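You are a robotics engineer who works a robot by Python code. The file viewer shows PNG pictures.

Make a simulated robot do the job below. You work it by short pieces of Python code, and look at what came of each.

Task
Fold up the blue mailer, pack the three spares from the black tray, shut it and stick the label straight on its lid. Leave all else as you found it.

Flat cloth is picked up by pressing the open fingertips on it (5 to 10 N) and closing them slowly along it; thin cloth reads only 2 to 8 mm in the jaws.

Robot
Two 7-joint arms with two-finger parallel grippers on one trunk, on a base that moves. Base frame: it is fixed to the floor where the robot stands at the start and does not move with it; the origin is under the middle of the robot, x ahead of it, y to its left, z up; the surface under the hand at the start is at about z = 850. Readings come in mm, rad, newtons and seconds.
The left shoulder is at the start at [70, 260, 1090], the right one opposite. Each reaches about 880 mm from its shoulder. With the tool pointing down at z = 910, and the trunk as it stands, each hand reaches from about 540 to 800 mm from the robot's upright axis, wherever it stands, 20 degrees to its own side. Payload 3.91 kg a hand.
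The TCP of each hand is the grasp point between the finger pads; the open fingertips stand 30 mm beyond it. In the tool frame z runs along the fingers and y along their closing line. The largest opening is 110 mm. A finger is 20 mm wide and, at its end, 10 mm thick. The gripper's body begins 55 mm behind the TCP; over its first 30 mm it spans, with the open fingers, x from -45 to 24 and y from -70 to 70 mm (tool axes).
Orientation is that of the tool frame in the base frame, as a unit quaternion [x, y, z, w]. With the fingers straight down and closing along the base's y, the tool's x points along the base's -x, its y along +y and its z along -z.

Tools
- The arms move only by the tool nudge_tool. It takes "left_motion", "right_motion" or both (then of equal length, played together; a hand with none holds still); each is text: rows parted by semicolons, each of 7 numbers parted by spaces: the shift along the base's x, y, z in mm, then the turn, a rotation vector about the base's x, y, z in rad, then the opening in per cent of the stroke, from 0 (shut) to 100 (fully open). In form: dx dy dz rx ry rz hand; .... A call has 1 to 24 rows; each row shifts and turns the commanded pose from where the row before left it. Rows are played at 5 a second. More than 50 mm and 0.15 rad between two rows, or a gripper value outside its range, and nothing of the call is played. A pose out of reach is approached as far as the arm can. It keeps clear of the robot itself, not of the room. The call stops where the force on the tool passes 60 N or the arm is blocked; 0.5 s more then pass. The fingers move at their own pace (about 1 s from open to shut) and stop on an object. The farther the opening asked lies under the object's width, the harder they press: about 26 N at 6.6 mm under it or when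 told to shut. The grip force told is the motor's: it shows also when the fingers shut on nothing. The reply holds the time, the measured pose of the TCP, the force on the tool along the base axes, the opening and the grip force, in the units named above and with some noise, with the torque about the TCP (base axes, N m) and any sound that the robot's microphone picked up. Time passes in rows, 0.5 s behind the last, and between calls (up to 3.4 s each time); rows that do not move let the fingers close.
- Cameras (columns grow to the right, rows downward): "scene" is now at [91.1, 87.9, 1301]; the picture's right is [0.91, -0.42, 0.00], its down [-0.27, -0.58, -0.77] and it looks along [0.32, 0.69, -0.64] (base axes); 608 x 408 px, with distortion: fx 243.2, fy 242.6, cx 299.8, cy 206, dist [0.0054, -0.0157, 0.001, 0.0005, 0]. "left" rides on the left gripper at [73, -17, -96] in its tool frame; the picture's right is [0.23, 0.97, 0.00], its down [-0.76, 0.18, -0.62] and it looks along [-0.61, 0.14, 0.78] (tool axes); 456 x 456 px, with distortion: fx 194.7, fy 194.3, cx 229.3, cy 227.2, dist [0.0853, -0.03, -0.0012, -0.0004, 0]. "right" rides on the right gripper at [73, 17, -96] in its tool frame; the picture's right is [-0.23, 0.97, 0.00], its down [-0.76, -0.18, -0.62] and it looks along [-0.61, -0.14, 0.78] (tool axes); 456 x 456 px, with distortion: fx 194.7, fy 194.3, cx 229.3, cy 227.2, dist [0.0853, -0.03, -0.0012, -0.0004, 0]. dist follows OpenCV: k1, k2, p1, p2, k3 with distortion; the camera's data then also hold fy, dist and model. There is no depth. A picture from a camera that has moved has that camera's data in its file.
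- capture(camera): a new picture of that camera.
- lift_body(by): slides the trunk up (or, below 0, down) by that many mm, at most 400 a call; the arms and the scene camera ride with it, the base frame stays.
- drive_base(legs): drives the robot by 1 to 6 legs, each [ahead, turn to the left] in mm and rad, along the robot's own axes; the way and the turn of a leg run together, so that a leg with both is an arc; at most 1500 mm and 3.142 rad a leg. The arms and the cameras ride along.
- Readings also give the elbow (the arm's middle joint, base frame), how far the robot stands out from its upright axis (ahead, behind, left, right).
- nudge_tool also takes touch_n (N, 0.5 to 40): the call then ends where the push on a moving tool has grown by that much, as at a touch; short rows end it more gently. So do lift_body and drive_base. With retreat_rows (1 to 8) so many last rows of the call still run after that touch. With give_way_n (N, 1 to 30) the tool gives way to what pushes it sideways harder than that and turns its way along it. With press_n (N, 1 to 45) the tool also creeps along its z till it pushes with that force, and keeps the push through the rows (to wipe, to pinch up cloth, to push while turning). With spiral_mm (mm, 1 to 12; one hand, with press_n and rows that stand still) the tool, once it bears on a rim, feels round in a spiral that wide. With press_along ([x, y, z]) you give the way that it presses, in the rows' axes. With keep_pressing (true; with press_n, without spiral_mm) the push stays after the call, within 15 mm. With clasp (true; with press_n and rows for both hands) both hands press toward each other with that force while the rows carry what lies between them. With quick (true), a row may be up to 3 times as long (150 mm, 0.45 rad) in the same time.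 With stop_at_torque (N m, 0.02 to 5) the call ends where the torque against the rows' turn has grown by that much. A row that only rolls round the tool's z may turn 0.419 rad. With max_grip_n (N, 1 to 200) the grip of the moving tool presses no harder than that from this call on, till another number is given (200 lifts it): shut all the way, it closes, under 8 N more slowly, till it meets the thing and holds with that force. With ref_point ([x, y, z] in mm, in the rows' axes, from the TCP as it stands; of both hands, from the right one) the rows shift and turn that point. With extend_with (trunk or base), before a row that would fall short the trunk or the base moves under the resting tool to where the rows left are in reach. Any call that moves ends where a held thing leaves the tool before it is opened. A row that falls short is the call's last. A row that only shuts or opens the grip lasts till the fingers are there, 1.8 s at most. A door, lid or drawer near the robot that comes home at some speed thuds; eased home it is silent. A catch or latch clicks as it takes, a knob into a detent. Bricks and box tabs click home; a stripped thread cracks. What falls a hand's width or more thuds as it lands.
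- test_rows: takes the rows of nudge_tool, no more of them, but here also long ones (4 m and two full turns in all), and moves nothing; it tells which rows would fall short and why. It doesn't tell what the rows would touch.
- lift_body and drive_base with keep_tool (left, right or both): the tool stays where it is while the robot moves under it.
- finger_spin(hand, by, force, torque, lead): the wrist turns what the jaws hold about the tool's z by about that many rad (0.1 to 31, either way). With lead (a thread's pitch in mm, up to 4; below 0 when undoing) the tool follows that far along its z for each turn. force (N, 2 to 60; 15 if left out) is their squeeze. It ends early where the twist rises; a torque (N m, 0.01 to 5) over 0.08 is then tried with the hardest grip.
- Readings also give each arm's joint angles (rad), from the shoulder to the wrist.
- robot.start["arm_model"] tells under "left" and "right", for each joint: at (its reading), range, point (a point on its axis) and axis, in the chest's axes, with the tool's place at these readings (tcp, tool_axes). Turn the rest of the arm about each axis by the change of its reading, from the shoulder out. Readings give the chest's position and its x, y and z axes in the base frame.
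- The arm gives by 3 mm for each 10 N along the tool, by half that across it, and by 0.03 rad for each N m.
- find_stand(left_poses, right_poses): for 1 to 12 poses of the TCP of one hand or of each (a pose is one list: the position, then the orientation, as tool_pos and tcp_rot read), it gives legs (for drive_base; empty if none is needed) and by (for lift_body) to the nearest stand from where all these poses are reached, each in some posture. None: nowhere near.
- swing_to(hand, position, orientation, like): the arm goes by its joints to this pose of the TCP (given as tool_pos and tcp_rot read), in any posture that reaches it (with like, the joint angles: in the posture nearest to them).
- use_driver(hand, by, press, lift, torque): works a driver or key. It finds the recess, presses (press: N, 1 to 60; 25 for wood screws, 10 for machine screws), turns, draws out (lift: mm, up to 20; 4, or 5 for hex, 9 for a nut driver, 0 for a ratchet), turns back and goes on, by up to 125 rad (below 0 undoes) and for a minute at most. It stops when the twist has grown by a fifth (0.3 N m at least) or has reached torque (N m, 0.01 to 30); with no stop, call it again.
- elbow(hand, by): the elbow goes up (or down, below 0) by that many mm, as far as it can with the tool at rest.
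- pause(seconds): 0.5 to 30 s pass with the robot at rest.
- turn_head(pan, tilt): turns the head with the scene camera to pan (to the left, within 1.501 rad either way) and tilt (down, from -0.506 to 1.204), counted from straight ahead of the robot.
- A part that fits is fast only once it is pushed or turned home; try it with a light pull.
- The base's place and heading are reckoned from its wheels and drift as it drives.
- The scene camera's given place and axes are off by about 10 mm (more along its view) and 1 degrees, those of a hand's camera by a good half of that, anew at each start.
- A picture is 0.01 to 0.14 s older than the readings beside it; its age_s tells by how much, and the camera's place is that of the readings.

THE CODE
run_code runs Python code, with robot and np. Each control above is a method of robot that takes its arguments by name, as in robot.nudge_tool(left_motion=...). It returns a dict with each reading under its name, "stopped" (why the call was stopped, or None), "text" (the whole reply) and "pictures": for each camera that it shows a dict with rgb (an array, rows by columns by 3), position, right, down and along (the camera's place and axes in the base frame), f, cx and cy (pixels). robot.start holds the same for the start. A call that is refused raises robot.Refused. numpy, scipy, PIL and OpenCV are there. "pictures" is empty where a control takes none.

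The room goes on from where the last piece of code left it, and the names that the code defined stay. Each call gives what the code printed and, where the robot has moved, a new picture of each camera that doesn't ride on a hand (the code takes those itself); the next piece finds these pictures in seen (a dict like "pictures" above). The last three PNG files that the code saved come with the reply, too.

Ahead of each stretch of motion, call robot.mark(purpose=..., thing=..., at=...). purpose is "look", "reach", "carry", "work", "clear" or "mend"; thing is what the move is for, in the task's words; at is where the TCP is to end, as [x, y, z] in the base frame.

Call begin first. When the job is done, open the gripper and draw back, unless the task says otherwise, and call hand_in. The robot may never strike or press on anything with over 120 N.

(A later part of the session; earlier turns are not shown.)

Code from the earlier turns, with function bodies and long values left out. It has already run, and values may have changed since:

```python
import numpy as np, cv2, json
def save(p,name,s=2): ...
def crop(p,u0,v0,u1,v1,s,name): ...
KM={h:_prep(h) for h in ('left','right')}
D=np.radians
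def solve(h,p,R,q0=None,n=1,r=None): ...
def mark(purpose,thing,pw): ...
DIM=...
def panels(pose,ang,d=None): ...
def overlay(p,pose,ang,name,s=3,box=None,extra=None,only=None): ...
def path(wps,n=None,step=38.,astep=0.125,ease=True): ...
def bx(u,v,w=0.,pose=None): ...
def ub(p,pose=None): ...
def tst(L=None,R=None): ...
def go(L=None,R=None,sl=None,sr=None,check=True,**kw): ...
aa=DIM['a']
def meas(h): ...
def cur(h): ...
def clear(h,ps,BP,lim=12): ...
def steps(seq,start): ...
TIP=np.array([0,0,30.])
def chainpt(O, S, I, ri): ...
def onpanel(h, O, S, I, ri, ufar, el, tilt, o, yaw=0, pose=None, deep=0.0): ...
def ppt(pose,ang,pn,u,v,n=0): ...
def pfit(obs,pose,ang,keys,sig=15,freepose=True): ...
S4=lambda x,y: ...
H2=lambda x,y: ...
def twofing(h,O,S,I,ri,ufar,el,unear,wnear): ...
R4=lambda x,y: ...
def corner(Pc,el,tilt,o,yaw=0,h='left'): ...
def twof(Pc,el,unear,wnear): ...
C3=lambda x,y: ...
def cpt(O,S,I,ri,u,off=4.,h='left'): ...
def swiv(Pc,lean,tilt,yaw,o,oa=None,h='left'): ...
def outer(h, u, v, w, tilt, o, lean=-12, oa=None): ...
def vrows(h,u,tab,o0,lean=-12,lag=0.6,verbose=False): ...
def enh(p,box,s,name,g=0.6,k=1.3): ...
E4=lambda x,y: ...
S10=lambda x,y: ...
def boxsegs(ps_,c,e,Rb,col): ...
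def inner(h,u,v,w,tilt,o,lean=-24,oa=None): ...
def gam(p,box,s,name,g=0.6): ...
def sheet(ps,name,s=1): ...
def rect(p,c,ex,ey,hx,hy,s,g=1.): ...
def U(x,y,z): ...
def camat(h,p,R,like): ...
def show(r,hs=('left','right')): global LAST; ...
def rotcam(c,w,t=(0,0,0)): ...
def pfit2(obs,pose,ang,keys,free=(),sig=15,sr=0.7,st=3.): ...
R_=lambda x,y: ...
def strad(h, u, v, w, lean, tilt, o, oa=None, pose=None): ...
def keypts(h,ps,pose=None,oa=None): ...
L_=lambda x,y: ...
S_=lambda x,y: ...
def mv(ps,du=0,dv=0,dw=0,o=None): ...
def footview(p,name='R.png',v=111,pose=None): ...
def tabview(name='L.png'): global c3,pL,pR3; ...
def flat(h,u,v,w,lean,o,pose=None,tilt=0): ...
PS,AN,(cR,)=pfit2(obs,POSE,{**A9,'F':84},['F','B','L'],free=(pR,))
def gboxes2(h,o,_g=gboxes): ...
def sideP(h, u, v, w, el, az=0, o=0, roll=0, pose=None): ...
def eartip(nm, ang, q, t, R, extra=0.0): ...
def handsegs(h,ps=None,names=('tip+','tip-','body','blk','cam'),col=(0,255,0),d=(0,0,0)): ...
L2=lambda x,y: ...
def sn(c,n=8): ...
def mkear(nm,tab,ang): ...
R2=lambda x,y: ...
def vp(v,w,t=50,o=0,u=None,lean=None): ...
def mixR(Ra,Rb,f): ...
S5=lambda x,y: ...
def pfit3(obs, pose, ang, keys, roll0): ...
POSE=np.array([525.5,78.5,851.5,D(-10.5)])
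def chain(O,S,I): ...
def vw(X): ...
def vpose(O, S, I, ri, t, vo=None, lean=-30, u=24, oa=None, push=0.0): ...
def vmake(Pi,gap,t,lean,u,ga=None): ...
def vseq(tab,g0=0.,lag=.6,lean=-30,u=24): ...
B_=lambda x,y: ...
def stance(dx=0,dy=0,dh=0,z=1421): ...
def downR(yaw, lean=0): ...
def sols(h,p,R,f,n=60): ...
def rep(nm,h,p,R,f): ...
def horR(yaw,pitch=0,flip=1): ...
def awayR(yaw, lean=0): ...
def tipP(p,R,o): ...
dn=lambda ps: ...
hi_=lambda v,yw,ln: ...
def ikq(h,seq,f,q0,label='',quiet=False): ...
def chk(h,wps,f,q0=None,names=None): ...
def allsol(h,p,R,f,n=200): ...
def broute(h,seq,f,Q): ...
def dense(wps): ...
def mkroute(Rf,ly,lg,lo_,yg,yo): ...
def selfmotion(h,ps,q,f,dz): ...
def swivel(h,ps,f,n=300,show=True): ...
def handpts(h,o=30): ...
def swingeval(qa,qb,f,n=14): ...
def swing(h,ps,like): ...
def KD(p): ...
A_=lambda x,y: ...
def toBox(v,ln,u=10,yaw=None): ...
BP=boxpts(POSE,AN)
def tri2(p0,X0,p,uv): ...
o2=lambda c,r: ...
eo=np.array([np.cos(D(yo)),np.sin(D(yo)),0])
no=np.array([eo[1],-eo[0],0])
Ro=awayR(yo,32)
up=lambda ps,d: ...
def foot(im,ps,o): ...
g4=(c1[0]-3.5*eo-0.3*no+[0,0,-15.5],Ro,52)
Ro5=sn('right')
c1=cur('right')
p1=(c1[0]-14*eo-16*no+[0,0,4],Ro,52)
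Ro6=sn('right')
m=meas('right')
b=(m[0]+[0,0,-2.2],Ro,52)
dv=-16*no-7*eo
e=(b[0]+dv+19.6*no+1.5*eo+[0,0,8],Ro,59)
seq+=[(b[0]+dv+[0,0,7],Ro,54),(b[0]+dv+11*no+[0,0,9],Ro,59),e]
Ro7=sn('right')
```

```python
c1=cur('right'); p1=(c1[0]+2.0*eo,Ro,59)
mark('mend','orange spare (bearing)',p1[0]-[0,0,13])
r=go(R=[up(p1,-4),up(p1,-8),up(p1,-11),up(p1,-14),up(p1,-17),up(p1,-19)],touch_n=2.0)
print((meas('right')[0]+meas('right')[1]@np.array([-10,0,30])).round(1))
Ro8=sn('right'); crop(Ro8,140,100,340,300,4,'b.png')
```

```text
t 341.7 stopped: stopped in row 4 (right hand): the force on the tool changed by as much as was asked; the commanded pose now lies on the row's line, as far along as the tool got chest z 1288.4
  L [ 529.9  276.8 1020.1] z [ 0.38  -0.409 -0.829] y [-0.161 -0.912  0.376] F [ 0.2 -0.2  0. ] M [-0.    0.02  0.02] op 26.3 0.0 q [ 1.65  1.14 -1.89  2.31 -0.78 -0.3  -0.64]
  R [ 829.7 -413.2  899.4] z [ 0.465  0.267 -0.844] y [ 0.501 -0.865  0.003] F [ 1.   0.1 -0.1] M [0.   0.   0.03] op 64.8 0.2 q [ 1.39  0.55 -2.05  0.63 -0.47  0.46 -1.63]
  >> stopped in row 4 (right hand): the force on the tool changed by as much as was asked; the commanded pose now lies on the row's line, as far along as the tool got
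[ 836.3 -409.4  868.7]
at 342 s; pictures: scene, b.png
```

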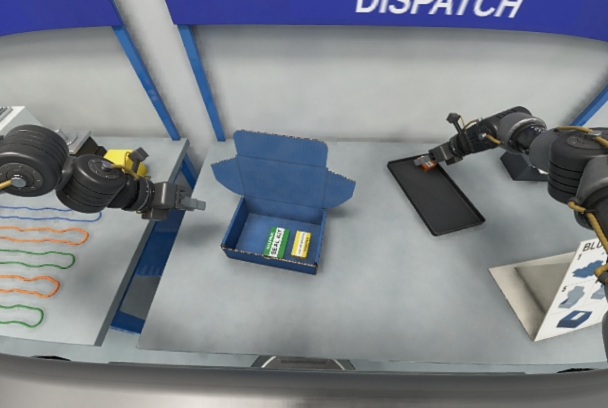

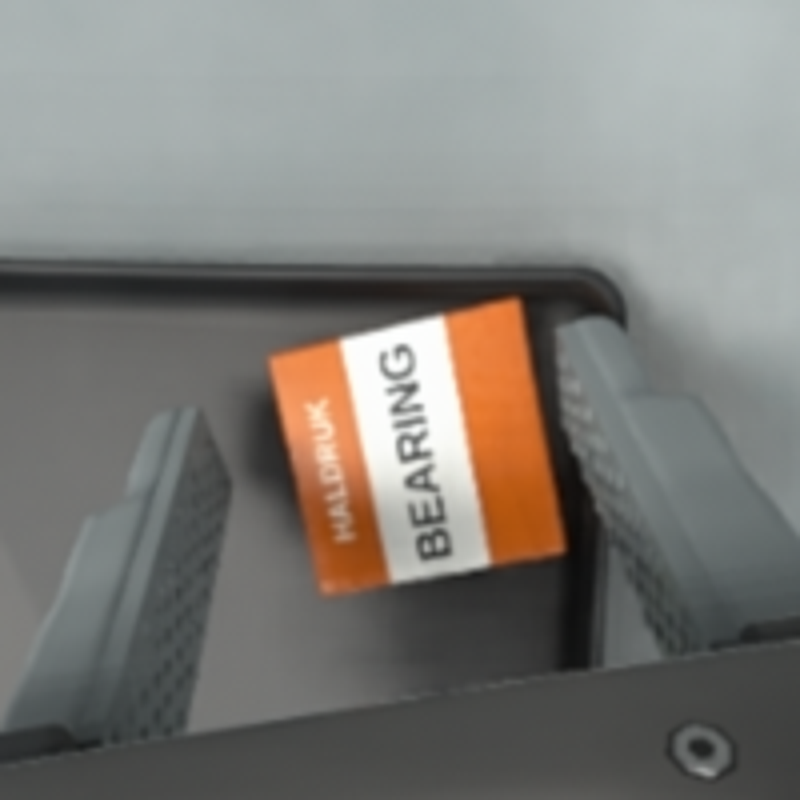

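```python
m=meas('right'); b=(m[0]+[0,0,-0.8],m[1],59)
seq=[b]+[(b[0]-d*no,b[1],59) for d in (3,7,11,14)]
mark('mend','orange spare (bearing)',seq[-1][0])
r=go(R=seq)
print((meas('right')[0]+meas('right')[1]@np.array([-10,0,30])).round(1))
Ro9=sn('right'); crop(Ro9,140,100,340,300,4,'b.png')
```

```text
t 343.1 stopped: None chest z 1288.4
  L [ 529.9  276.8 1020.2] z [ 0.38  -0.409 -0.829] y [-0.161 -0.912  0.376] F [ 0.5  0.5 -1.2] M [-0.03 -0.02  0.  ] op 26.3 0.1 q [ 1.65  1.14 -1.89  2.31 -0.78 -0.3  -0.64]
  R [ 821.5 -403.4  899.7] z [ 0.464  0.264 -0.845] y [ 0.499 -0.866  0.003] F [-0.7  0.  -0.2] M [ 0.02 -0.02  0.02] op 64.8 0.2 q [ 1.4   0.58 -2.03  0.75 -0.48  0.37 -1.62]
[ 828.1 -399.7  869. ]
at 343 s; pictures: scene, b.png
```

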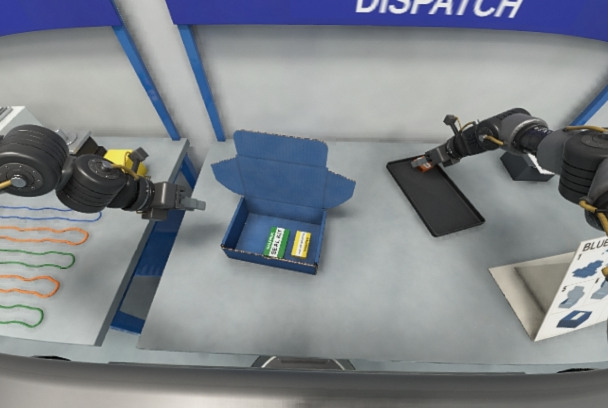

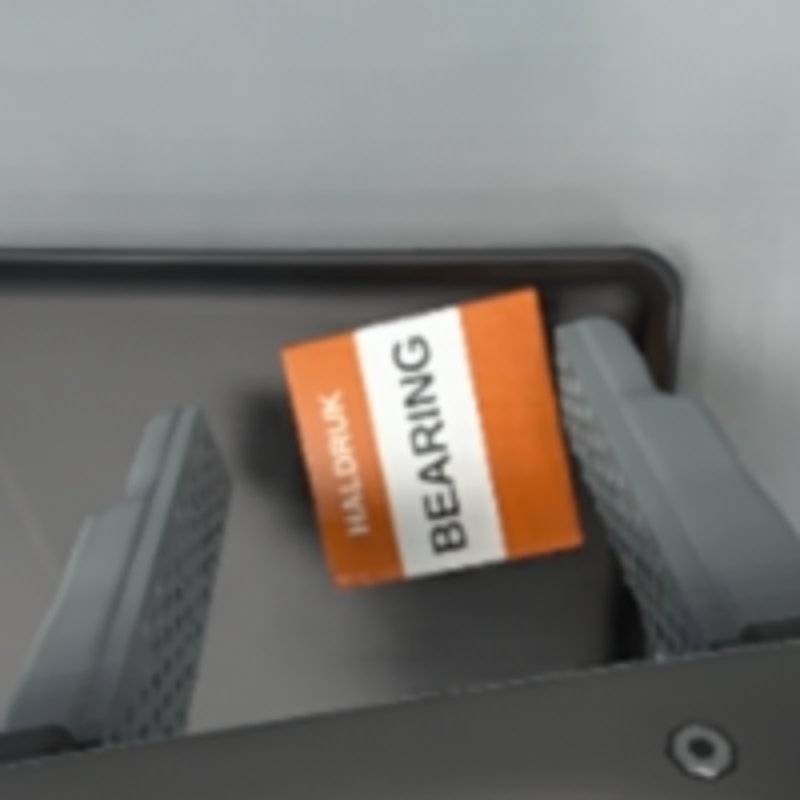

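```python
m=meas('right'); b=(m[0]+1.0*no+1.0*eo,Ro,59)
mark('reach','orange spare (bearing)',up(b,-8)[0])
r=go(R=[up(b,-3),up(b,-6),up(b,-8)],touch_n=3.5)
print((meas('right')[0]+meas('right')[1]@np.array([-10,0,30])).round(1))
if meas('right')[0][2]<m[0][2]-5:
    c1=cur('right'); r=go(R=[(c1[0],c1[1],27)]*5,max_grip_n=18)
Ro9=sn('right'); crop(Ro9,140,100,340,300,4,'b.png')
```

```text
t 344.0 stopped: None chest z 1288.4
  L [ 529.9  276.8 1020.1] z [ 0.38  -0.409 -0.829] y [-0.161 -0.912  0.376] F [0.6 0.4 0. ] M [-0.01 -0.01  0.02] op 26.3 0.1 q [ 1.65  1.14 -1.89  2.31 -0.78 -0.3  -0.64]
  R [ 823.2 -402.1  890.9] z [ 0.453  0.268 -0.85 ] y [ 0.502 -0.865 -0.005] F [ 0.4 -0.  -0.9] M [-0.05 -0.02  0.02] op 64.8 0.1 q [ 1.38  0.56 -2.04  0.7  -0.48  0.4  -1.62]
[ 829.4 -398.3  860.1]
t 345.8 stopped: None chest z 1288.4
  L [ 529.8  276.7 1020.2] z [ 0.38  -0.409 -0.829] y [-0.161 -0.912  0.376] F [-0.4  0.3 -0.3] M [0.02 0.02 0.  ] op 26.3 0.1 q [ 1.65  1.14 -1.89  2.31 -0.78 -0.3  -0.64]
  R [ 822.7 -402.   890.7] z [ 0.453  0.269 -0.85 ] y [ 0.503 -0.864 -0.006] F [0.8 0.7 1.7] M [ 0.01 -0.01  0.  ] op 49.6 15.9 q [ 1.38  0.56 -2.04  0.7  -0.48  0.4  -1.62]
at 346 s; pictures: scene, b.png
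```

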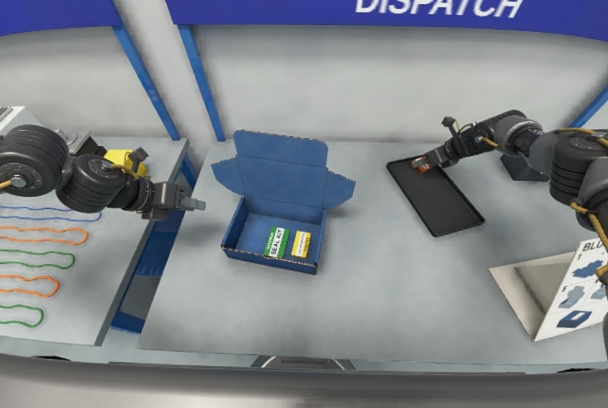

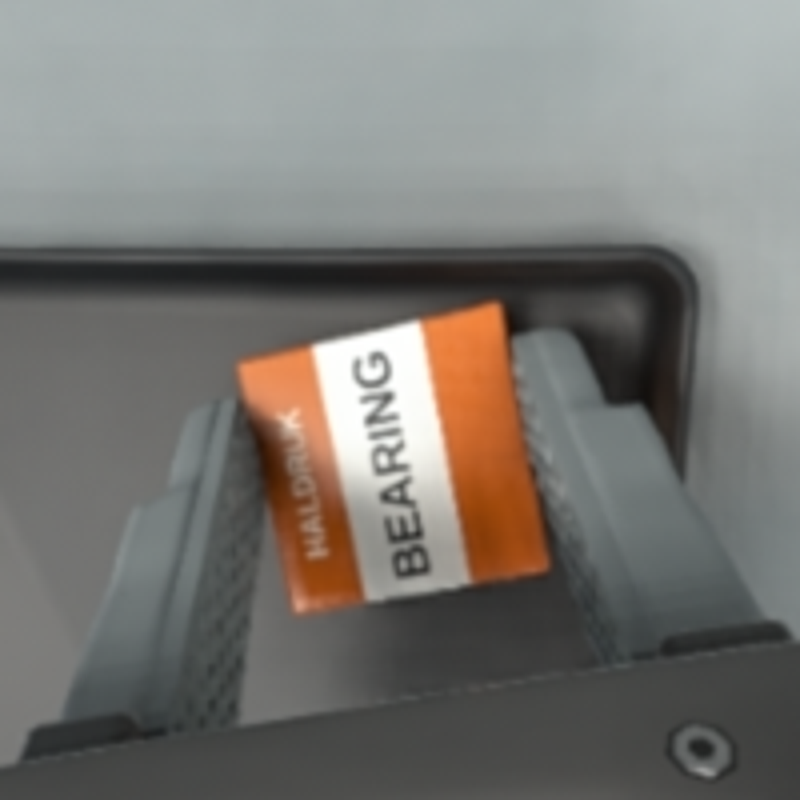

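```python
c0=cur('right'); tp=c0[0]+c0[1]@TIP; o=27
Rp=awayR(79.5,32)
back=[c0,tipP(tp+[-6,-2,42],Ro,o),tipP([755,-372,958],awayR(36,27),o),tipP([640,-295,978],awayR(48,14),o),tipP(bx(2,-205,128),awayR(66,8),o),tipP(bx(0,-100,127),awayR(79.5,13),o),tipP(bx(0,10,112),awayR(79.5,26),o),tipP(bx(0,66,62),Rp,o),tipP(bx(0,72,18),Rp,o)]
seq=path(back,n=24,step=40,astep=0.12)
print(steps(seq,c0))
for ps in seq[10:]: print(ub(ps[0]+ps[1]@TIP).round(0),clear('right',(ps[0],ps[1],45),BP,lim=20))
print(clear('right',mv(seq[-1],dw=-9,o=55),BP,lim=20))
q=chk('right',back,LAST)
print(tst(R=seq))
print(ub(meas('left')[0]+meas('left')[1]@TIP))
```

```text
(np.float64(40.57260585309229), 0.08907604583732613)
[  75. -288.  128.] table 127(tip-) 
[  43. -265.  128.] table 128(tip-) 
[  19. -240.  128.] table 128(tip-) 
[   4. -212.  128.] table 128(tip-) 
[  -1. -178.  128.] table 128(tip+) 
[  -1. -140.  128.] table 127(tip+) 
[   0. -101.  127.] table 126(tip+) 
[ -0. -62. 125.] table 123(tip+) 
[ -0. -23. 119.] table 117(tip+) 
[ -0.  12. 111.] table 108(tip+) 
[-0. 45. 91.] table 88(tip+) 
[-0. 66. 61.] table 57(tip+) 
[ 0. 71. 34.] table 30(tip+) 
[ 0. 72. 18.] table 14(tip+) tip+/base:11 tip-/base:11
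table 5(tip+) tip+/base:3 tip-/base:3
  0        q [ 1.48  0.64 -2.03  0.88 -0.54  0.33 -1.61] err 0.0 margin 0.53(j3) dq 0.10 stand 152 elbow [ 468. -463. 1246.]
  1        q [ 1.67  0.81 -2.04  1.34 -0.72  0.17 -1.58] err 0.0 margin 0.53(j3) dq 0.18 stand 174 elbow [ 431. -515. 1301.]
  2        q [ 1.81  0.78 -2.06  1.78 -0.98  0.06 -1.41] err 0.0 margin 0.48(j5) dq 0.12 stand 207 elbow [ 434. -506. 1342.]
  3        q [ 1.81  0.38 -1.98  2.25 -1.08 -0.1  -0.91] err 0.0 margin 0.27(j4) dq 0.11 stand 246 elbow [ 505. -374. 1361.]
  4        q [ 1.76  0.19 -1.91  2.04 -1.01 -0.07 -1.14] err 0.0 margin 0.33(j4) dq 0.08 stand 308 elbow [ 523. -302. 1348.]
  5        q [ 1.63  0.08 -1.87  1.85 -0.84 -0.18 -1.25] err 0.0 margin 0.48(j2) dq 0.07 stand 319 elbow [ 530. -260. 1300.]
  6        q [ 1.48  0.   -1.9   1.67 -0.69 -0.25 -1.41] err 0.0 margin 0.41(j2) dq 0.10 stand 310 elbow [ 526. -231. 1242.]
  7        q [ 1.39 -0.02 -1.95  1.57 -0.63 -0.26 -1.49] err 0.0 margin 0.38(j2) dq 0.05 stand 304 elbow [ 520. -221. 1210.]
every row is in reach
[-18.417 184.176 143.816]
at 346 s; pictures: scene
```

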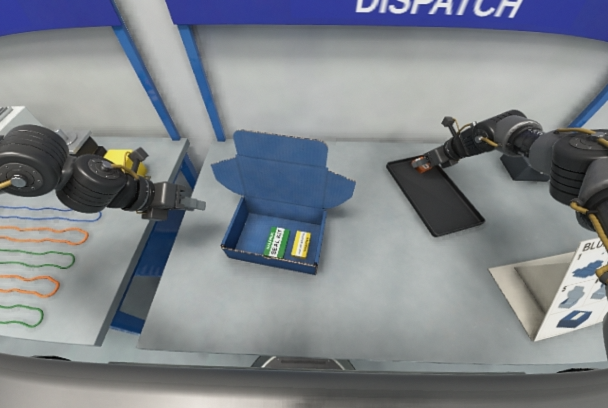

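```python
mark('carry','orange spare (bearing)',mv(seq[-1],dw=-8)[0])
r=go(R=seq)
if r['stopped'] is None and r['right_opening']>46:
    c1=cur('right'); print(ub(c1[0]+c1[1]@TIP))
    r=go(R=[mv(c1,dw=-d) for d in (3,6,8,10,11.5)],touch_n=2.0)
    print(ub(meas('right')[0]+meas('right')[1]@TIP))
Rr_=sn('right'); save(Rr_,'b.png',2); Ll_=sn('left'); save(Ll_,'c.png',2)
```

```text
t 351.5 stopped: None chest z 1286.1
  L [ 530.1  276.8 1020. ] z [ 0.38  -0.409 -0.829] y [-0.161 -0.912  0.376] F [ 0.1  0.3 -0.7] M [0.02 0.   0.02] op 26.3 0.2 q [ 1.66  1.14 -1.89  2.31 -0.78 -0.29 -0.64]
  R [537.4 136.5 896. ] z [ 0.107  0.517 -0.849] y [ 0.983 -0.185  0.01 ] F [-0.6  0.4 -2.3] M [-0.    0.02 -0.02] op 49.6 15.4 q [ 1.4  -0.03 -1.96  1.57 -0.63 -0.26 -1.48]
[ 1.566 73.312 19.641]
t 352.8 stopped: stopped in row 4 (right hand): the force on the tool changed by as much as was asked; the commanded pose now lies on the row's line, as far along as the tool got chest z 1286.1
  L [ 530.   277.  1019.9] z [ 0.38  -0.409 -0.829] y [-0.161 -0.912  0.376] F [-0.9  0.6 -0.5] M [ 0.02 -0.01 -0.01] op 26.3 0.0 q [ 1.66  1.14 -1.89  2.31 -0.78 -0.29 -0.64]
  R [537.1 135.8 890.6] z [ 0.107  0.517 -0.849] y [ 0.983 -0.185  0.01 ] F [ 0.5 -0.2 -1.3] M [-0.01  0.01  0.01] op 49.6 15.4 q [ 1.4  -0.03 -1.96  1.56 -0.62 -0.26 -1.49]
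  >> stopped in row 4 (right hand): the force on the tool changed by as much as was asked; the commanded pose now lies on the row's line, as far along as the tool got
[ 1.25  72.74  13.624]
at 353 s; pictures: scene, b.png, c.png
```

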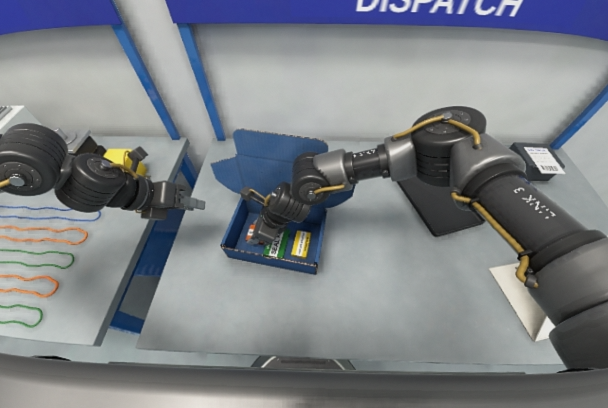

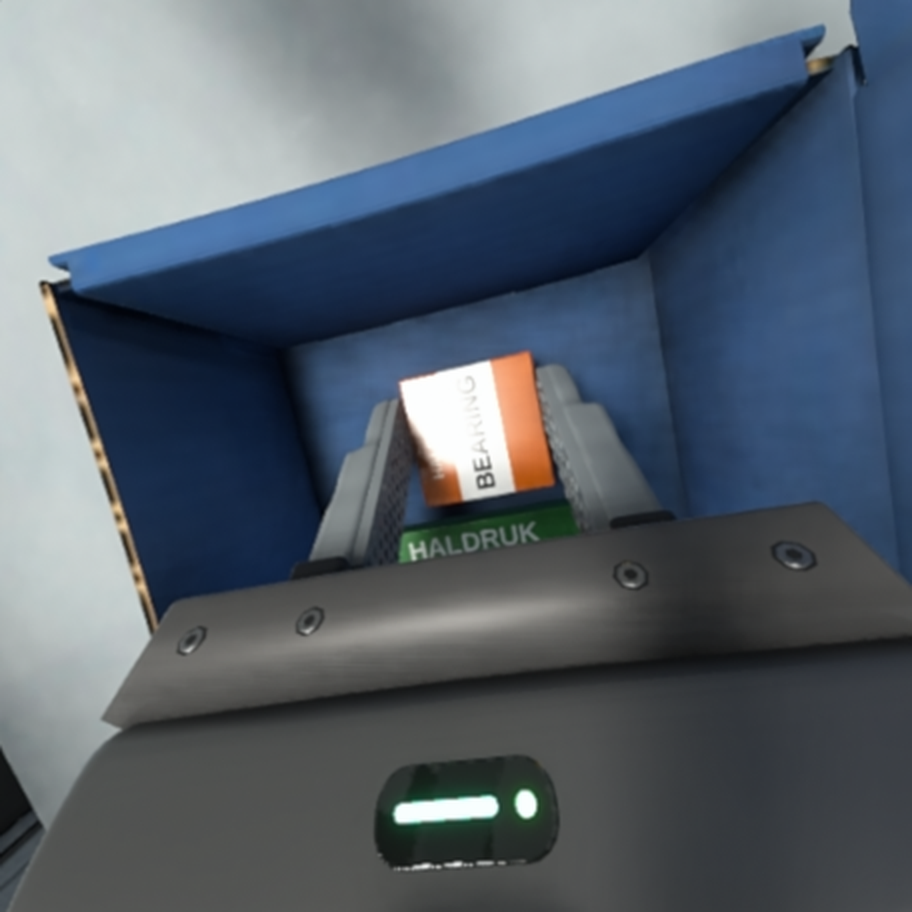

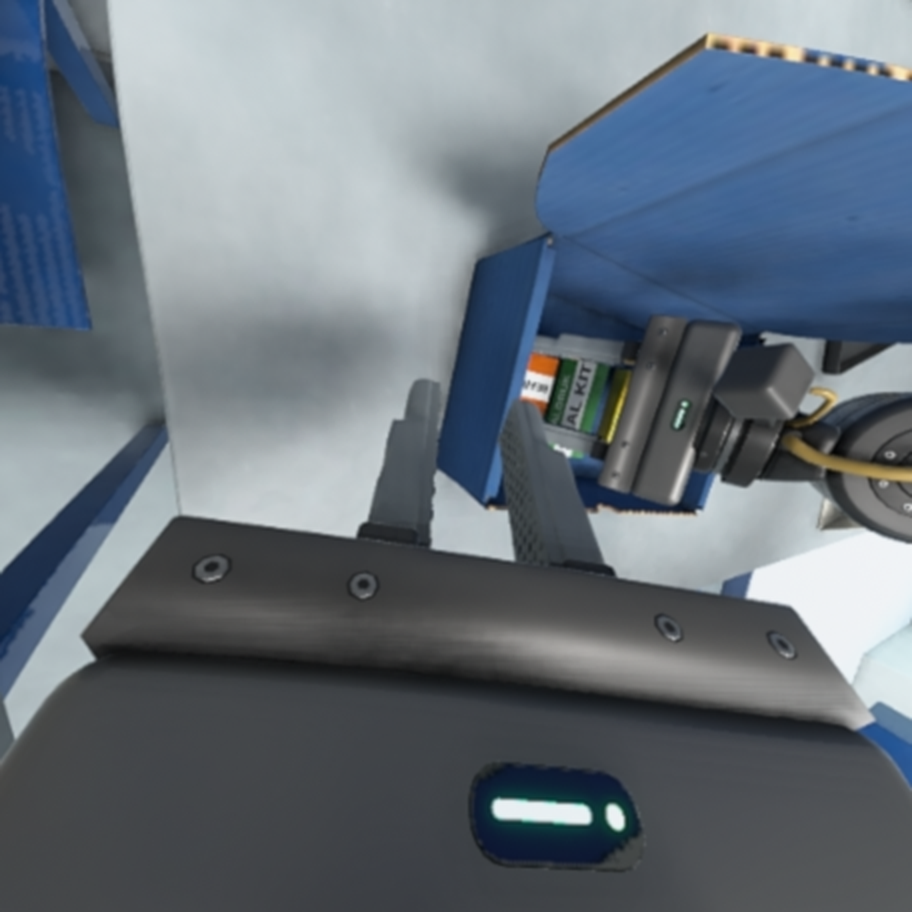

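```python
S=sn('scene',12); Rr_=sn('right',12); Ll_=sn('left',12)
Pn=panels(POSE,AN)
for k in ('L','T','dl','dr','B','F','Sl','Il'):
    M,X,fr=Pn[k]; print(k,'M',M[:3].round(2).tolist()); print('   ',np.array([ub(x) for x in X]).round(1).tolist())
    print('   flat',(np.c_[X,np.ones(len(X))]@np.linalg.inv(M).T)[:,:3].round(1).tolist())
overlay(Ll_,POSE,AN,'a.png',s=4,box=(200,0,456,280)); overlay(Rr_,POSE,AN,'b.png',s=3,box=(0,0,456,330)); overlay(S,POSE,AN,'c.png',s=6,box=(200,120,370,285))
```

```text
L M [[0.05, 0.18, -0.98, 600.76], [-0.01, 0.98, 0.18, 66.08], [1.0, 0.0, 0.06, 774.49]]
    [[84.8, -108.0, 76.1], [93.2, -108.0, 225.7], [93.2, 108.0, 225.7], [84.8, 108.0, 76.1]]
   flat [[153.3, -108.0, 0.0], [303.2, -108.0, 0.0], [303.2, 108.0, 0.0], [153.3, 108.0, 0.0]]
T M [[0.05, 0.18, -0.98, 600.76], [-0.01, 0.98, 0.18, 66.08], [1.0, 0.0, 0.06, 774.49]]
    [[93.2, -104.0, 225.7], [96.0, -104.0, 275.5], [96.8, -98.0, 289.5], [97.1, -84.0, 295.5], [97.1, 84.0, 295.5], [96.8, 98.0, 289.5], [96.0, 104.0, 275.5], [93.2, 104.0, 225.7]]
   flat [[303.2, -104.0, 0.0], [353.1, -104.0, 0.0], [367.1, -98.0, 0.0], [373.1, -84.0, 0.0], [373.1, 84.0, 0.0], [367.1, 98.0, -0.0], [353.1, 104.0, 0.0], [303.2, 104.0, 0.0]]
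dl M [[0.05, -0.13, -0.99, 634.49], [-0.01, 0.99, -0.13, 65.2], [1.0, 0.02, 0.05, 772.63]]
    [[84.9, 108.0, 78.1], [79.9, 124.2, 82.4], [75.3, 140.3, 94.6], [71.2, 156.5, 114.9], [67.2, 173.6, 143.2], [70.2, 173.6, 196.1], [92.8, 108.0, 217.9]]
   flat [[155.3, 108.0, 0.0], [159.3, 125.0, -0.0], [171.3, 142.0, 0.0], [191.3, 159.0, 0.0], [219.3, 177.0, 0.0], [272.3, 177.0, 0.0], [295.3, 108.0, 0.0]]
dr M [[0.05, 0.17, -0.98, 598.91], [-0.01, 0.99, 0.16, 66.4], [1.0, 0.0, 0.06, 774.6]]
    [[84.9, -108.0, 78.1], [85.5, -125.0, 82.1], [86.4, -142.0, 94.0], [87.8, -159.0, 114.0], [89.7, -177.0, 141.9], [92.7, -177.0, 194.8], [92.8, -108.0, 217.9]]
   flat [[155.3, -108.0, 0.0], [159.3, -125.0, 0.0], [171.3, -142.0, -0.0], [191.3, -159.0, 0.0], [219.3, -177.0, 0.0], [272.3, -177.0, -0.0], [295.3, -108.0, 0.0]]
B M [[0.1, 0.18, -0.98, 593.42], [-0.02, 0.98, 0.18, 67.44], [0.99, 0.0, 0.1, 775.09]]
    [[76.8, -116.5, 0.0], [84.8, -116.5, 76.1], [84.8, 116.5, 76.1], [76.8, 116.5, 0.0]]
   flat [[76.8, -116.5, 0.0], [153.3, -116.5, -0.0], [153.3, 116.5, -0.0], [76.8, 116.5, 0.0]]
F M [[0.09, 0.18, 0.98, 457.47], [-0.02, 0.98, -0.18, 92.63], [-1.0, 0.0, 0.1, 775.03]]
    [[-76.8, -116.5, 0.0], [-84.1, -116.5, 75.5], [-84.1, -10.0, 75.5], [-83.1, 0.0, 65.6], [-84.1, 10.0, 75.5], [-84.1, 116.5, 75.5], [-76.8, 116.5, 0.0]]
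   flat [[-76.8, -116.5, 0.0], [-152.7, -116.5, -0.0], [-152.7, -10.0, -0.0], [-142.7, -0.0, -0.0], [-152.7, 10.0, -0.0], [-152.7, 116.5, -0.0], [-76.8, 116.5, 0.0]]
Sl M [[0.98, -0.18, -0.0, 583.29], [-0.18, -0.98, -0.0, 390.29], [0.0, 0.0, -1.0, 929.1]]
    [[-73.5, 119.0, 77.6], [-73.5, 112.5, 77.6], [73.5, 112.5, 77.6], [73.5, 119.0, 77.6]]
   flat [[-73.5, 196.6, 0.0], [-73.5, 203.1, 0.0], [73.5, 203.1, 0.0], [73.5, 196.6, 0.0]]
Il M [[0.98, -0.0, 0.18, 546.27], [-0.18, -0.0, 0.98, 190.59], [0.0, -1.0, -0.0, 1132.2]]
    [[-73.5, 112.5, 77.6], [-69.5, 112.5, 2.9], [-54.0, 112.5, 2.9], [-52.0, 112.5, 0.4], [-28.0, 112.5, 0.4], [-26.0, 112.5, 2.9], [26.0, 112.5, 2.9], [28.0, 112.5, 0.4], [52.0, 112.5, 0.4], [54.0, 112.5, 2.9], [69.5, 112.5, 2.9], [73.5, 112.5, 77.6]]
   flat [[-73.5, 203.1, 0.0], [-69.5, 277.8, 0.0], [-54.0, 277.8, 0.0], [-52.0, 280.3, 0.0], [-28.0, 280.3, 0.0], [-26.0, 277.8, 0.0], [26.0, 277.8, 0.0], [28.0, 280.3, 0.0], [52.0, 280.3, 0.0], [54.0, 277.8, 0.0], [69.5, 277.8, 0.0], [73.5, 203.1, 0.0]]
at 353 s; pictures: a.png, b.png, c.png
```

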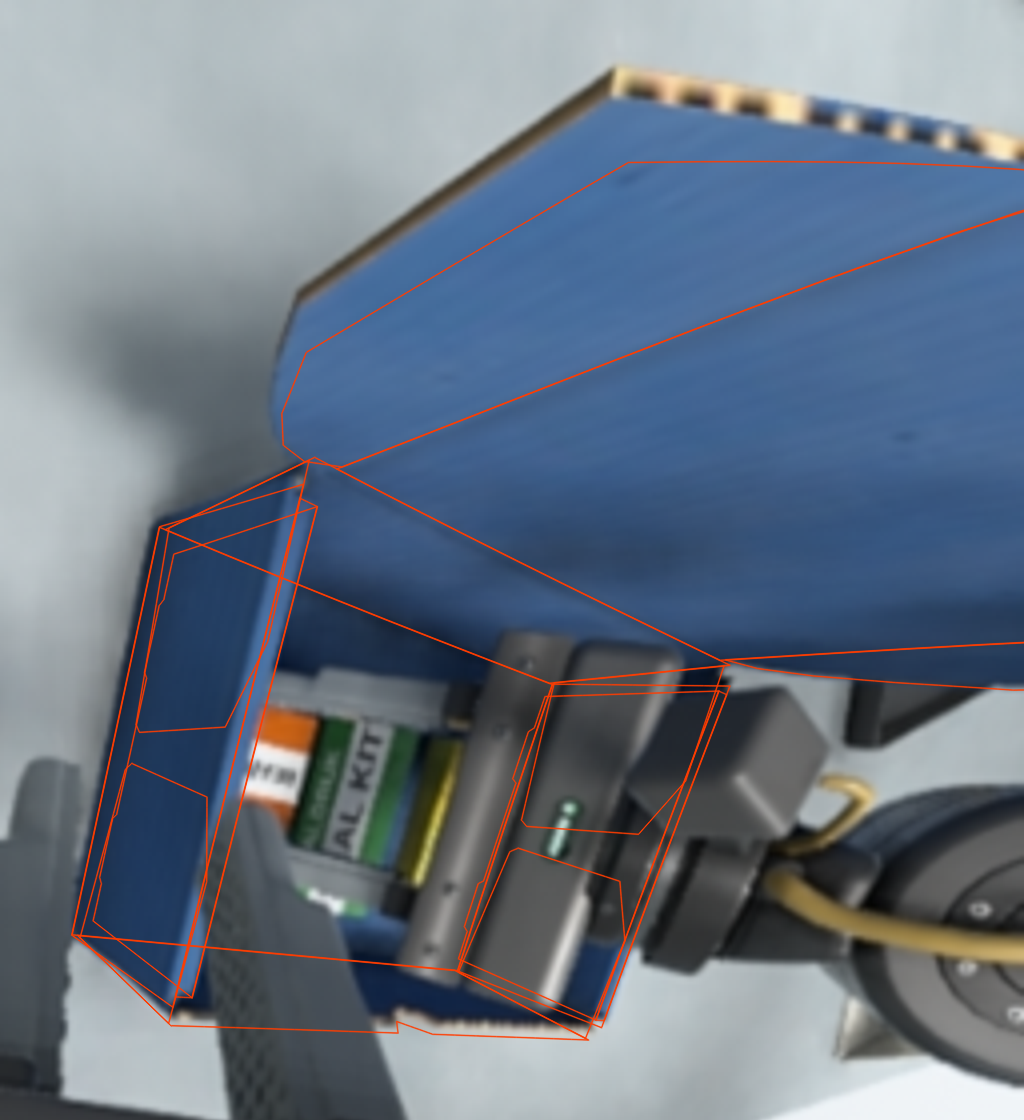

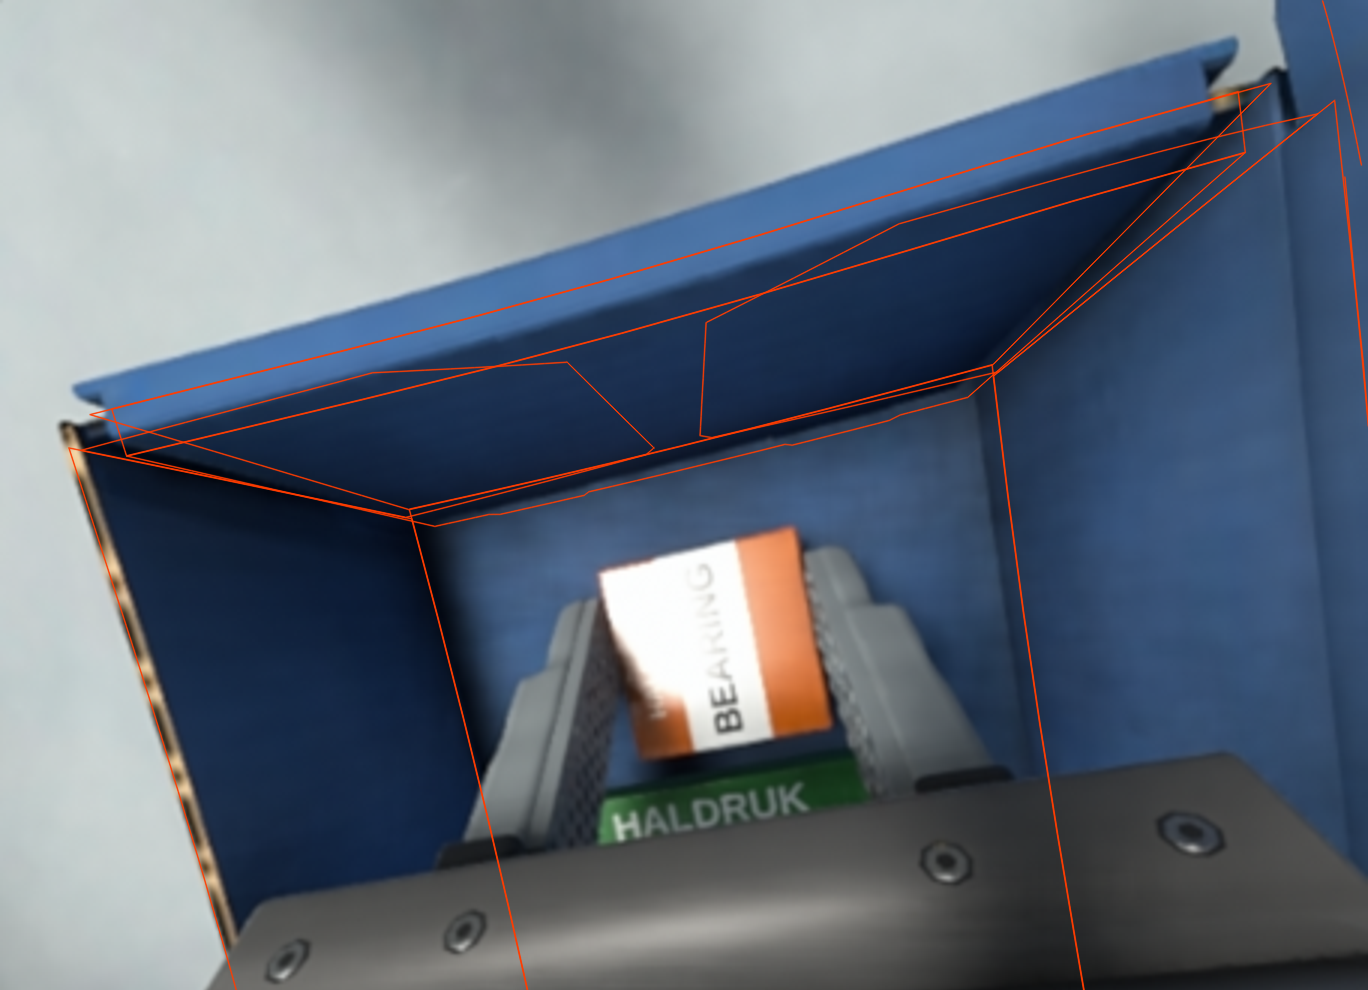

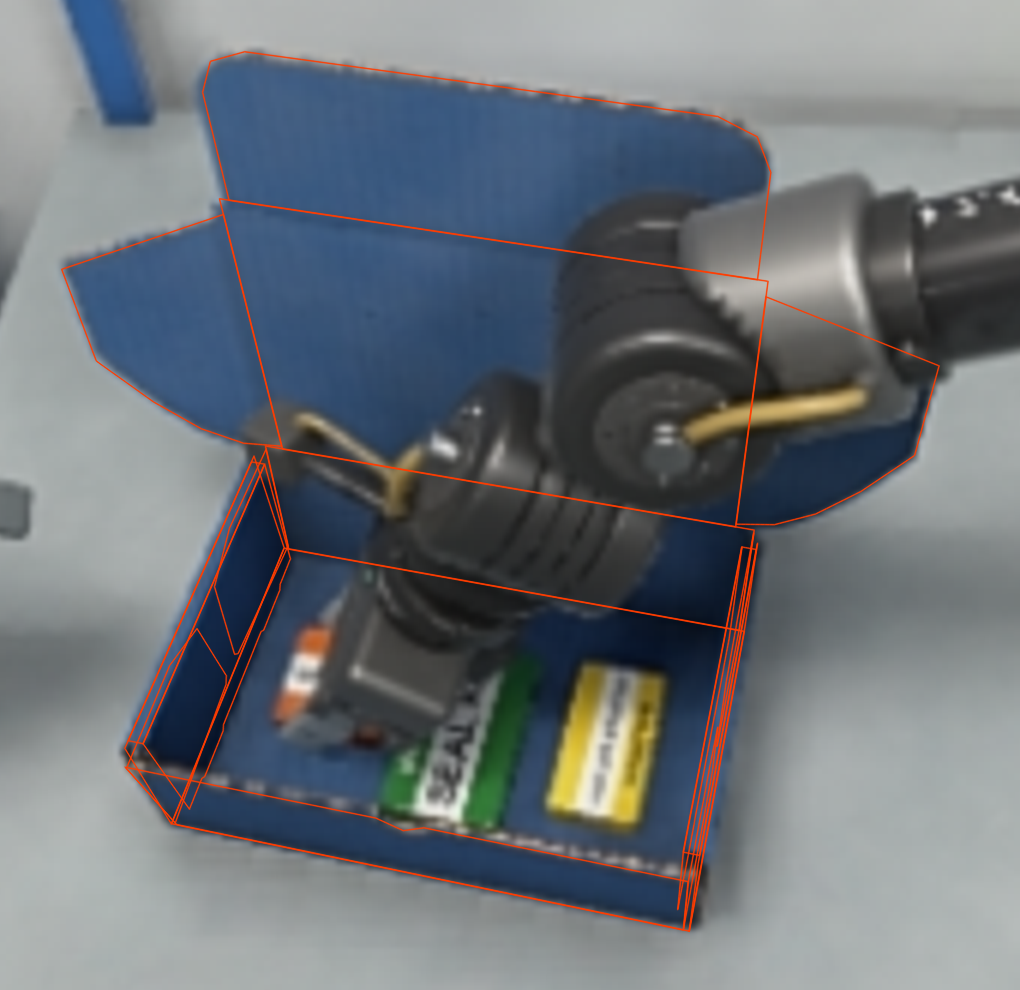

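```python
def lidang(lam,psl=None,psr=None,tau=None,ang=None):
    a=dict(AN if ang is None else ang); a['L']=lam+90-a['B']
    if psl is not None: a['dl']=psl
    if psr is not None: a['dr']=psr
    if tau is not None: a['T']=tau
    return a
def lidframe(a,pose=None):
    M=panels(POSE if pose is None else pose,a)['L'][0]
    H=(M@np.array([aa+DIM['hb'],0,0,1]))[:3]; return H,M[:3,0],M[:3,1],M[:3,2]
def flapP(h,lam,psi,beta,flip,o,t=102,d=45,back=0,pose=None):
    s=1 if h=='left' else -1; H,er_,ev_,en_=lidframe(lidang(lam),pose)
    ed=s*np.cos(D(psi))*ev_+np.sin(D(psi))*en_
    z=-(np.sin(D(beta))*er_+np.cos(D(beta))*ed); x=flip*(np.sin(D(beta))*ed-np.cos(D(beta))*er_)
    R=np.c_[x,np.cross(z,x),z]
    return tipP(H+t*er_+s*108*ev_+d*ed-back*z,R,o)
print({k:np.array([ub(x) for x in panels(POSE,lidang(30,90,90,90))[k][1]]).round(0).tolist() for k in ('L','T','dr')})
print(KM['right']['rg'].round(2).tolist())
for z in (1287,1421):
  for dx in (0,-70):
    f=stance(dx=dx,z=z)
    for h,ps0 in (('right',0),('left',18)):
        for beta in (60,75,90):
            for flip in (-1,1):
                a0=flapP(h,-3,ps0,beta,flip,30,back=45)
                seq=path([meas(h),a0],ease=False)+[flapP(h,-3,ps0,beta,flip,0)]+[flapP(h,-6,p,beta,flip,0) for p in np.linspace(ps0,92,12)]+[flapP(h,l,92,beta,flip,0) for l in np.linspace(-6,28,6)]
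                q0=np.array(LAST[h+'_joint angles'])
                q0=solve(h,*meas(h)[:2],q0,r=f)[0][0]
                ikq(h,seq,f,q0,'%s z%d dx%d b%d f%d'%(h[0],z,dx,beta,flip))
```

```text
{'L': [[85.0, -108.0, 76.0], [10.0, -108.0, 206.0], [10.0, 108.0, 206.0], [85.0, 108.0, 76.0]], 'T': [[10.0, -104.0, 206.0], [-33.0, -104.0, 181.0], [-45.0, -98.0, 174.0], [-51.0, -84.0, 171.0], [-51.0, 84.0, 171.0], [-45.0, 98.0, 174.0], [-33.0, 104.0, 181.0], [10.0, 104.0, 206.0]], 'dr': [[84.0, -108.0, 78.0], [67.0, -108.0, 73.0], [46.0, -108.0, 75.0], [22.0, -108.0, 83.0], [-8.0, -108.0, 99.0], [-34.0, -108.0, 145.0], [14.0, -108.0, 199.0]]}
[[-1.15, 2.97], [-0.4, 2.57], [-2.57, 2.57], [0.03, 2.51], [-1.47, 1.47], [-2.01, 2.01], [-3.0, 3.0]]
  r z1287 dx0 b60 f-1 q [ 2.   -0.37 -2.12  2.21 -1.44 -0.37  1.24] err 22.6 margin 0.03(j2) dq 0.25 stand 263 elbow [ 470.  -97. 1414.]
  r z1287 dx0 b60 f1 q [ 2.    0.1  -2.54  1.94 -0.06 -0.01 -2.97] err 8.2 margin 0.03(j3) dq 0.25 stand 302 elbow [ 505. -278. 1423.]
  r z1287 dx0 b75 f-1 q [ 1.95 -0.37 -2.12  2.23 -1.44 -0.39  1.26] err 29.8 margin 0.03(j2) dq 0.22 stand 296 elbow [ 475.  -97. 1398.]
  r z1287 dx0 b75 f1 q [ 2.07 -0.   -2.54  1.82 -0.12  0.3  -2.97] err 17.5 margin 0.03(j3) dq 0.25 stand 303 elbow [ 495. -240. 1446.]
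  r z1287 dx0 b90 f-1 q [ 1.87 -0.23 -1.97  2.18 -1.44 -0.28  1.06] err 0.0 margin 0.03(j5) dq 0.20 stand 307 elbow [ 499. -144. 1383.]
  r z1287 dx0 b90 f1 q [ 2.07 -0.1  -2.54  1.65 -0.19  0.6  -2.97] err 18.4 margin 0.03(j3) dq 0.24 stand 303 elbow [ 493. -203. 1442.]
  l z1287 dx0 b60 f-1 q [ 1.81  0.31 -2.16  2.48 -1.44 -0.96  0.55] err 11.3 margin 0.03(j4) dq 0.26  elbow [ 512.  352. 1357.]
  l z1287 dx0 b60 f1 q [ 1.68  0.56 -1.64  2.15 -1.44 -0.33  2.97] err 13.8 margin 0.03(j7) dq 0.20  elbow [ 485.  436. 1322.]
  l z1287 dx0 b75 f-1 q [ 1.96  0.13 -2.54  2.48 -0.96 -1.06  0.46] err 13.0 margin 0.03(j4) dq 0.37  elbow [ 508.  294. 1408.]
  l z1287 dx0 b75 f1 q [ 1.64  0.6  -1.62  2.2  -1.44 -0.33  2.97] err 21.3 margin 0.03(j7) dq 0.17  elbow [ 479.  448. 1309.]
  l z1287 dx0 b90 f-1 q [ 1.74  0.49 -1.92  2.43 -1.36 -0.58  0.2 ] err 0.0 margin 0.07(j5) dq 0.21  elbow [ 493.  415. 1337.]
  l z1287 dx0 b90 f1 q [ 1.67  0.56 -1.65  2.15 -1.44 -0.17  2.97] err 13.3 margin 0.03(j7) dq 0.20  elbow [ 484.  437. 1319.]
  r z1287 dx-70 b60 f-1 q [ 1.93 -0.37 -2.23  2.04 -1.44 -0.5   1.12] err 20.9 margin 0.03(j2) dq 0.23 stand 266 elbow [ 409.  -99. 1389.]
  r z1287 dx-70 b60 f1 q [ 1.96  0.08 -2.54  1.68 -0.06  0.2  -2.97] err 15.4 margin 0.03(j3) dq 0.15 stand 311 elbow [ 441. -272. 1407.]
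  r z1287 dx-70 b75 f-1 q [ 1.9  -0.35 -2.18  2.03 -1.43 -0.44  1.09] err 0.0 margin 0.03(j5) dq 0.22 stand 303 elbow [ 413. -104. 1382.]
  r z1287 dx-70 b75 f1 q [ 2.01 -0.02 -2.54  1.56 -0.14  0.48 -2.97] err 32.8 margin 0.03(j3) dq 0.18 stand 314 elbow [ 434. -234. 1423.]
  r z1287 dx-70 b90 f-1 q [ 1.8  -0.1  -1.93  1.96 -1.44 -0.32  0.72] err 0.0 margin 0.03(j5) dq 0.20 stand 318 elbow [ 447. -192. 1360.]
  r z1287 dx-70 b90 f1 q [ 1.94 -0.1  -2.54  1.35 -0.22  0.77 -2.97] err 15.0 margin 0.03(j3) dq 0.11 stand 316 elbow [ 439. -203. 1398.]
  l z1287 dx-70 b60 f-1 q [ 1.82  0.43 -2.54  2.34 -0.33 -1.35 -0.45] err 1.3 margin 0.03(j3) dq 0.90  elbow [ 426.  402. 1349.]
  l z1287 dx-70 b60 f1 q [ 1.81  0.46 -2.54  2.34 -0.24 -1.35  2.59] err 7.2 margin 0.03(j7) dq 1.20  elbow [ 423.  412. 1344.]
  l z1287 dx-70 b75 f-1 q [ 1.68  0.54 -1.98  2.3  -1.2  -0.9  -0.03] err 0.0 margin 0.18(j5) dq 0.23  elbow [ 417.  432. 1313.]
  l z1287 dx-70 b75 f1 q [ 1.41  0.64 -1.57  2.28 -1.44 -0.91  2.97] err 7.4 margin 0.03(j7) dq 0.21  elbow [ 398.  461. 1234.]
  l z1287 dx-70 b90 f-1 q [ 1.72  0.56 -1.87  2.16 -1.22 -0.5  -0.17] err 0.0 margin 0.04(j5) dq 0.25  elbow [ 414.  436. 1327.]
  l z1287 dx-70 b90 f1 q [ 1.7   0.56 -1.84  2.16 -1.25 -0.5   2.97] err 0.0 margin 0.03(j7) dq 0.25  elbow [ 414.  438. 1321.]
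  r z1421 dx0 b60 f-1 q [ 1.58 -0.37 -2.34  1.93 -1.44 -0.67  1.12] err 31.5 margin 0.03(j2) dq 0.28 stand 312 elbow [ 495. -101. 1403.]
  r z1421 dx0 b60 f1 q [ 1.65  0.04 -2.54  1.7  -0.08 -0.11 -2.97] err 17.3 margin 0.03(j3) dq 0.11 stand 347 elbow [ 530. -257. 1425.]
  r z1421 dx0 b75 f-1 q [ 1.52 -0.37 -2.35  1.92 -1.44 -0.7   1.13] err 34.7 margin 0.03(j2) dq 0.22 stand 338 elbow [ 494. -101. 1382.]
  r z1421 dx0 b75 f1 q [ 1.72 -0.04 -2.54  1.62 -0.19  0.15 -2.97] err 25.3 margin 0.03(j3) dq 0.10 stand 348 elbow [ 528. -225. 1451.]
  r z1421 dx0 b90 f-1 q [ 1.51 -0.25 -2.17  1.94 -1.43 -0.59  0.95] err 0.0 margin 0.03(j5) dq 0.22 stand 349 elbow [ 509. -139. 1382.]
  r z1421 dx0 b90 f1 q [ 1.73 -0.13 -2.54  1.48 -0.27  0.42 -2.97] err 27.3 margin 0.03(j3) dq 0.09 stand 349 elbow [ 523. -194. 1454.]
  l z1421 dx0 b60 f-1 q [ 1.38  0.25 -2.54  2.18 -0.88 -1.69  0.16] err 0.0 margin 0.03(j3) dq 0.57  elbow [ 509.  339. 1327.]
  l z1421 dx0 b60 f1 q [ 1.4   0.28 -2.54  2.21 -0.57 -1.68  2.97] err 14.4 margin 0.03(j3) dq 0.63  elbow [ 508.  349. 1333.]
  l z1421 dx0 b75 f-1 q [ 1.45  0.51 -2.4   2.23 -0.34 -1.3  -0.63] err 0.0 margin 0.17(j3) dq 0.70  elbow [ 484.  428. 1356.]
  l z1421 dx0 b75 f1 q [ 1.34  0.61 -2.25  2.23 -0.31 -1.3   2.33] err 0.0 margin 0.06(j7) dq 0.91  elbow [ 461.  458. 1329.]
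  l z1421 dx0 b90 f-1 q [ 1.4   0.53 -2.02  2.17 -1.08 -0.9  -0.2 ] err 0.0 margin 0.20(j5) dq 0.22  elbow [ 483.  428. 1351.]
  l z1421 dx0 b90 f1 q [ 1.27  0.58 -1.81  2.17 -1.24 -0.91  2.91] err 0.0 margin 0.03(j5) dq 0.21  elbow [ 466.  442. 1315.]
  r z1421 dx-70 b60 f-1 q [ 1.51 -0.37 -2.4   1.72 -1.44 -0.77  1.01] err 23.4 margin 0.03(j2) dq 0.26 stand 315 elbow [ 424. -102. 1379.]
  r z1421 dx-70 b60 f1 q [ 1.62  0.03 -2.54  1.45 -0.07  0.11 -2.97] err 20.5 margin 0.03(j3) dq 0.11 stand 361 elbow [ 460. -251. 1415.]
  r z1421 dx-70 b75 f-1 q [ 1.52 -0.37 -2.35  1.75 -1.43 -0.69  0.99] err 0.0 margin 0.03(j2) dq 0.24 stand 348 elbow [ 424. -102. 1381.]
  r z1421 dx-70 b75 f1 q [ 1.62 -0.04 -2.54  1.3  -0.16  0.38 -2.97] err 11.3 margin 0.03(j7) dq 0.10 stand 367 elbow [ 459. -226. 1415.]
  r z1421 dx-70 b90 f-1 q [ 1.42 -0.09 -1.98  1.72 -1.44 -0.64  0.55] err 0.0 margin 0.03(j5) dq 0.20 stand 368 elbow [ 449. -198. 1354.]
  r z1421 dx-70 b90 f1 q [ 1.62 -0.13 -2.54  1.16 -0.28  0.62 -2.97] err 23.3 margin 0.03(j7) dq 0.13 stand 371 elbow [ 454. -192. 1415.]
  l z1421 dx-70 b60 f-1 q [ 1.21  0.51 -2.54  1.99  1.22 -1.16 -2.01] err 0.0 margin 0.03(j3) dq 0.94  elbow [ 388.  429. 1277.]
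  l z1421 dx-70 b60 f1 q [ 1.05  0.62 -2.26  2.    1.1  -1.1   0.99] err 0.0 margin 0.17(j5) dq 0.94  elbow [ 350.  460. 1244.]
  l z1421 dx-70 b75 f-1 q [ 1.34  0.63 -2.08  2.05 -0.45 -1.09 -0.82] err 0.0 margin 0.34(j5) dq 0.35  elbow [ 389.  461. 1332.]
  l z1421 dx-70 b75 f1 q [ 1.04  0.72 -1.65  2.04 -0.55 -1.12  2.07] err 0.0 margin 0.05(j5) dq 0.47  elbow [ 340.  488. 1264.]
  l z1421 dx-70 b90 f-1 q [ 1.42  0.55 -1.96  1.95 -0.93 -0.73 -0.48] err 0.0 margin 0.19(j5) dq 0.25  elbow [ 411.  435. 1358.]
  l z1421 dx-70 b90 f1 q [ 1.28  0.59 -1.74  1.94 -1.07 -0.78  2.6 ] err 0.0 margin 0.03(j5) dq 0.27  elbow [ 394.  447. 1320.]
at 353 s; pictures: none, as the robot has not moved
```

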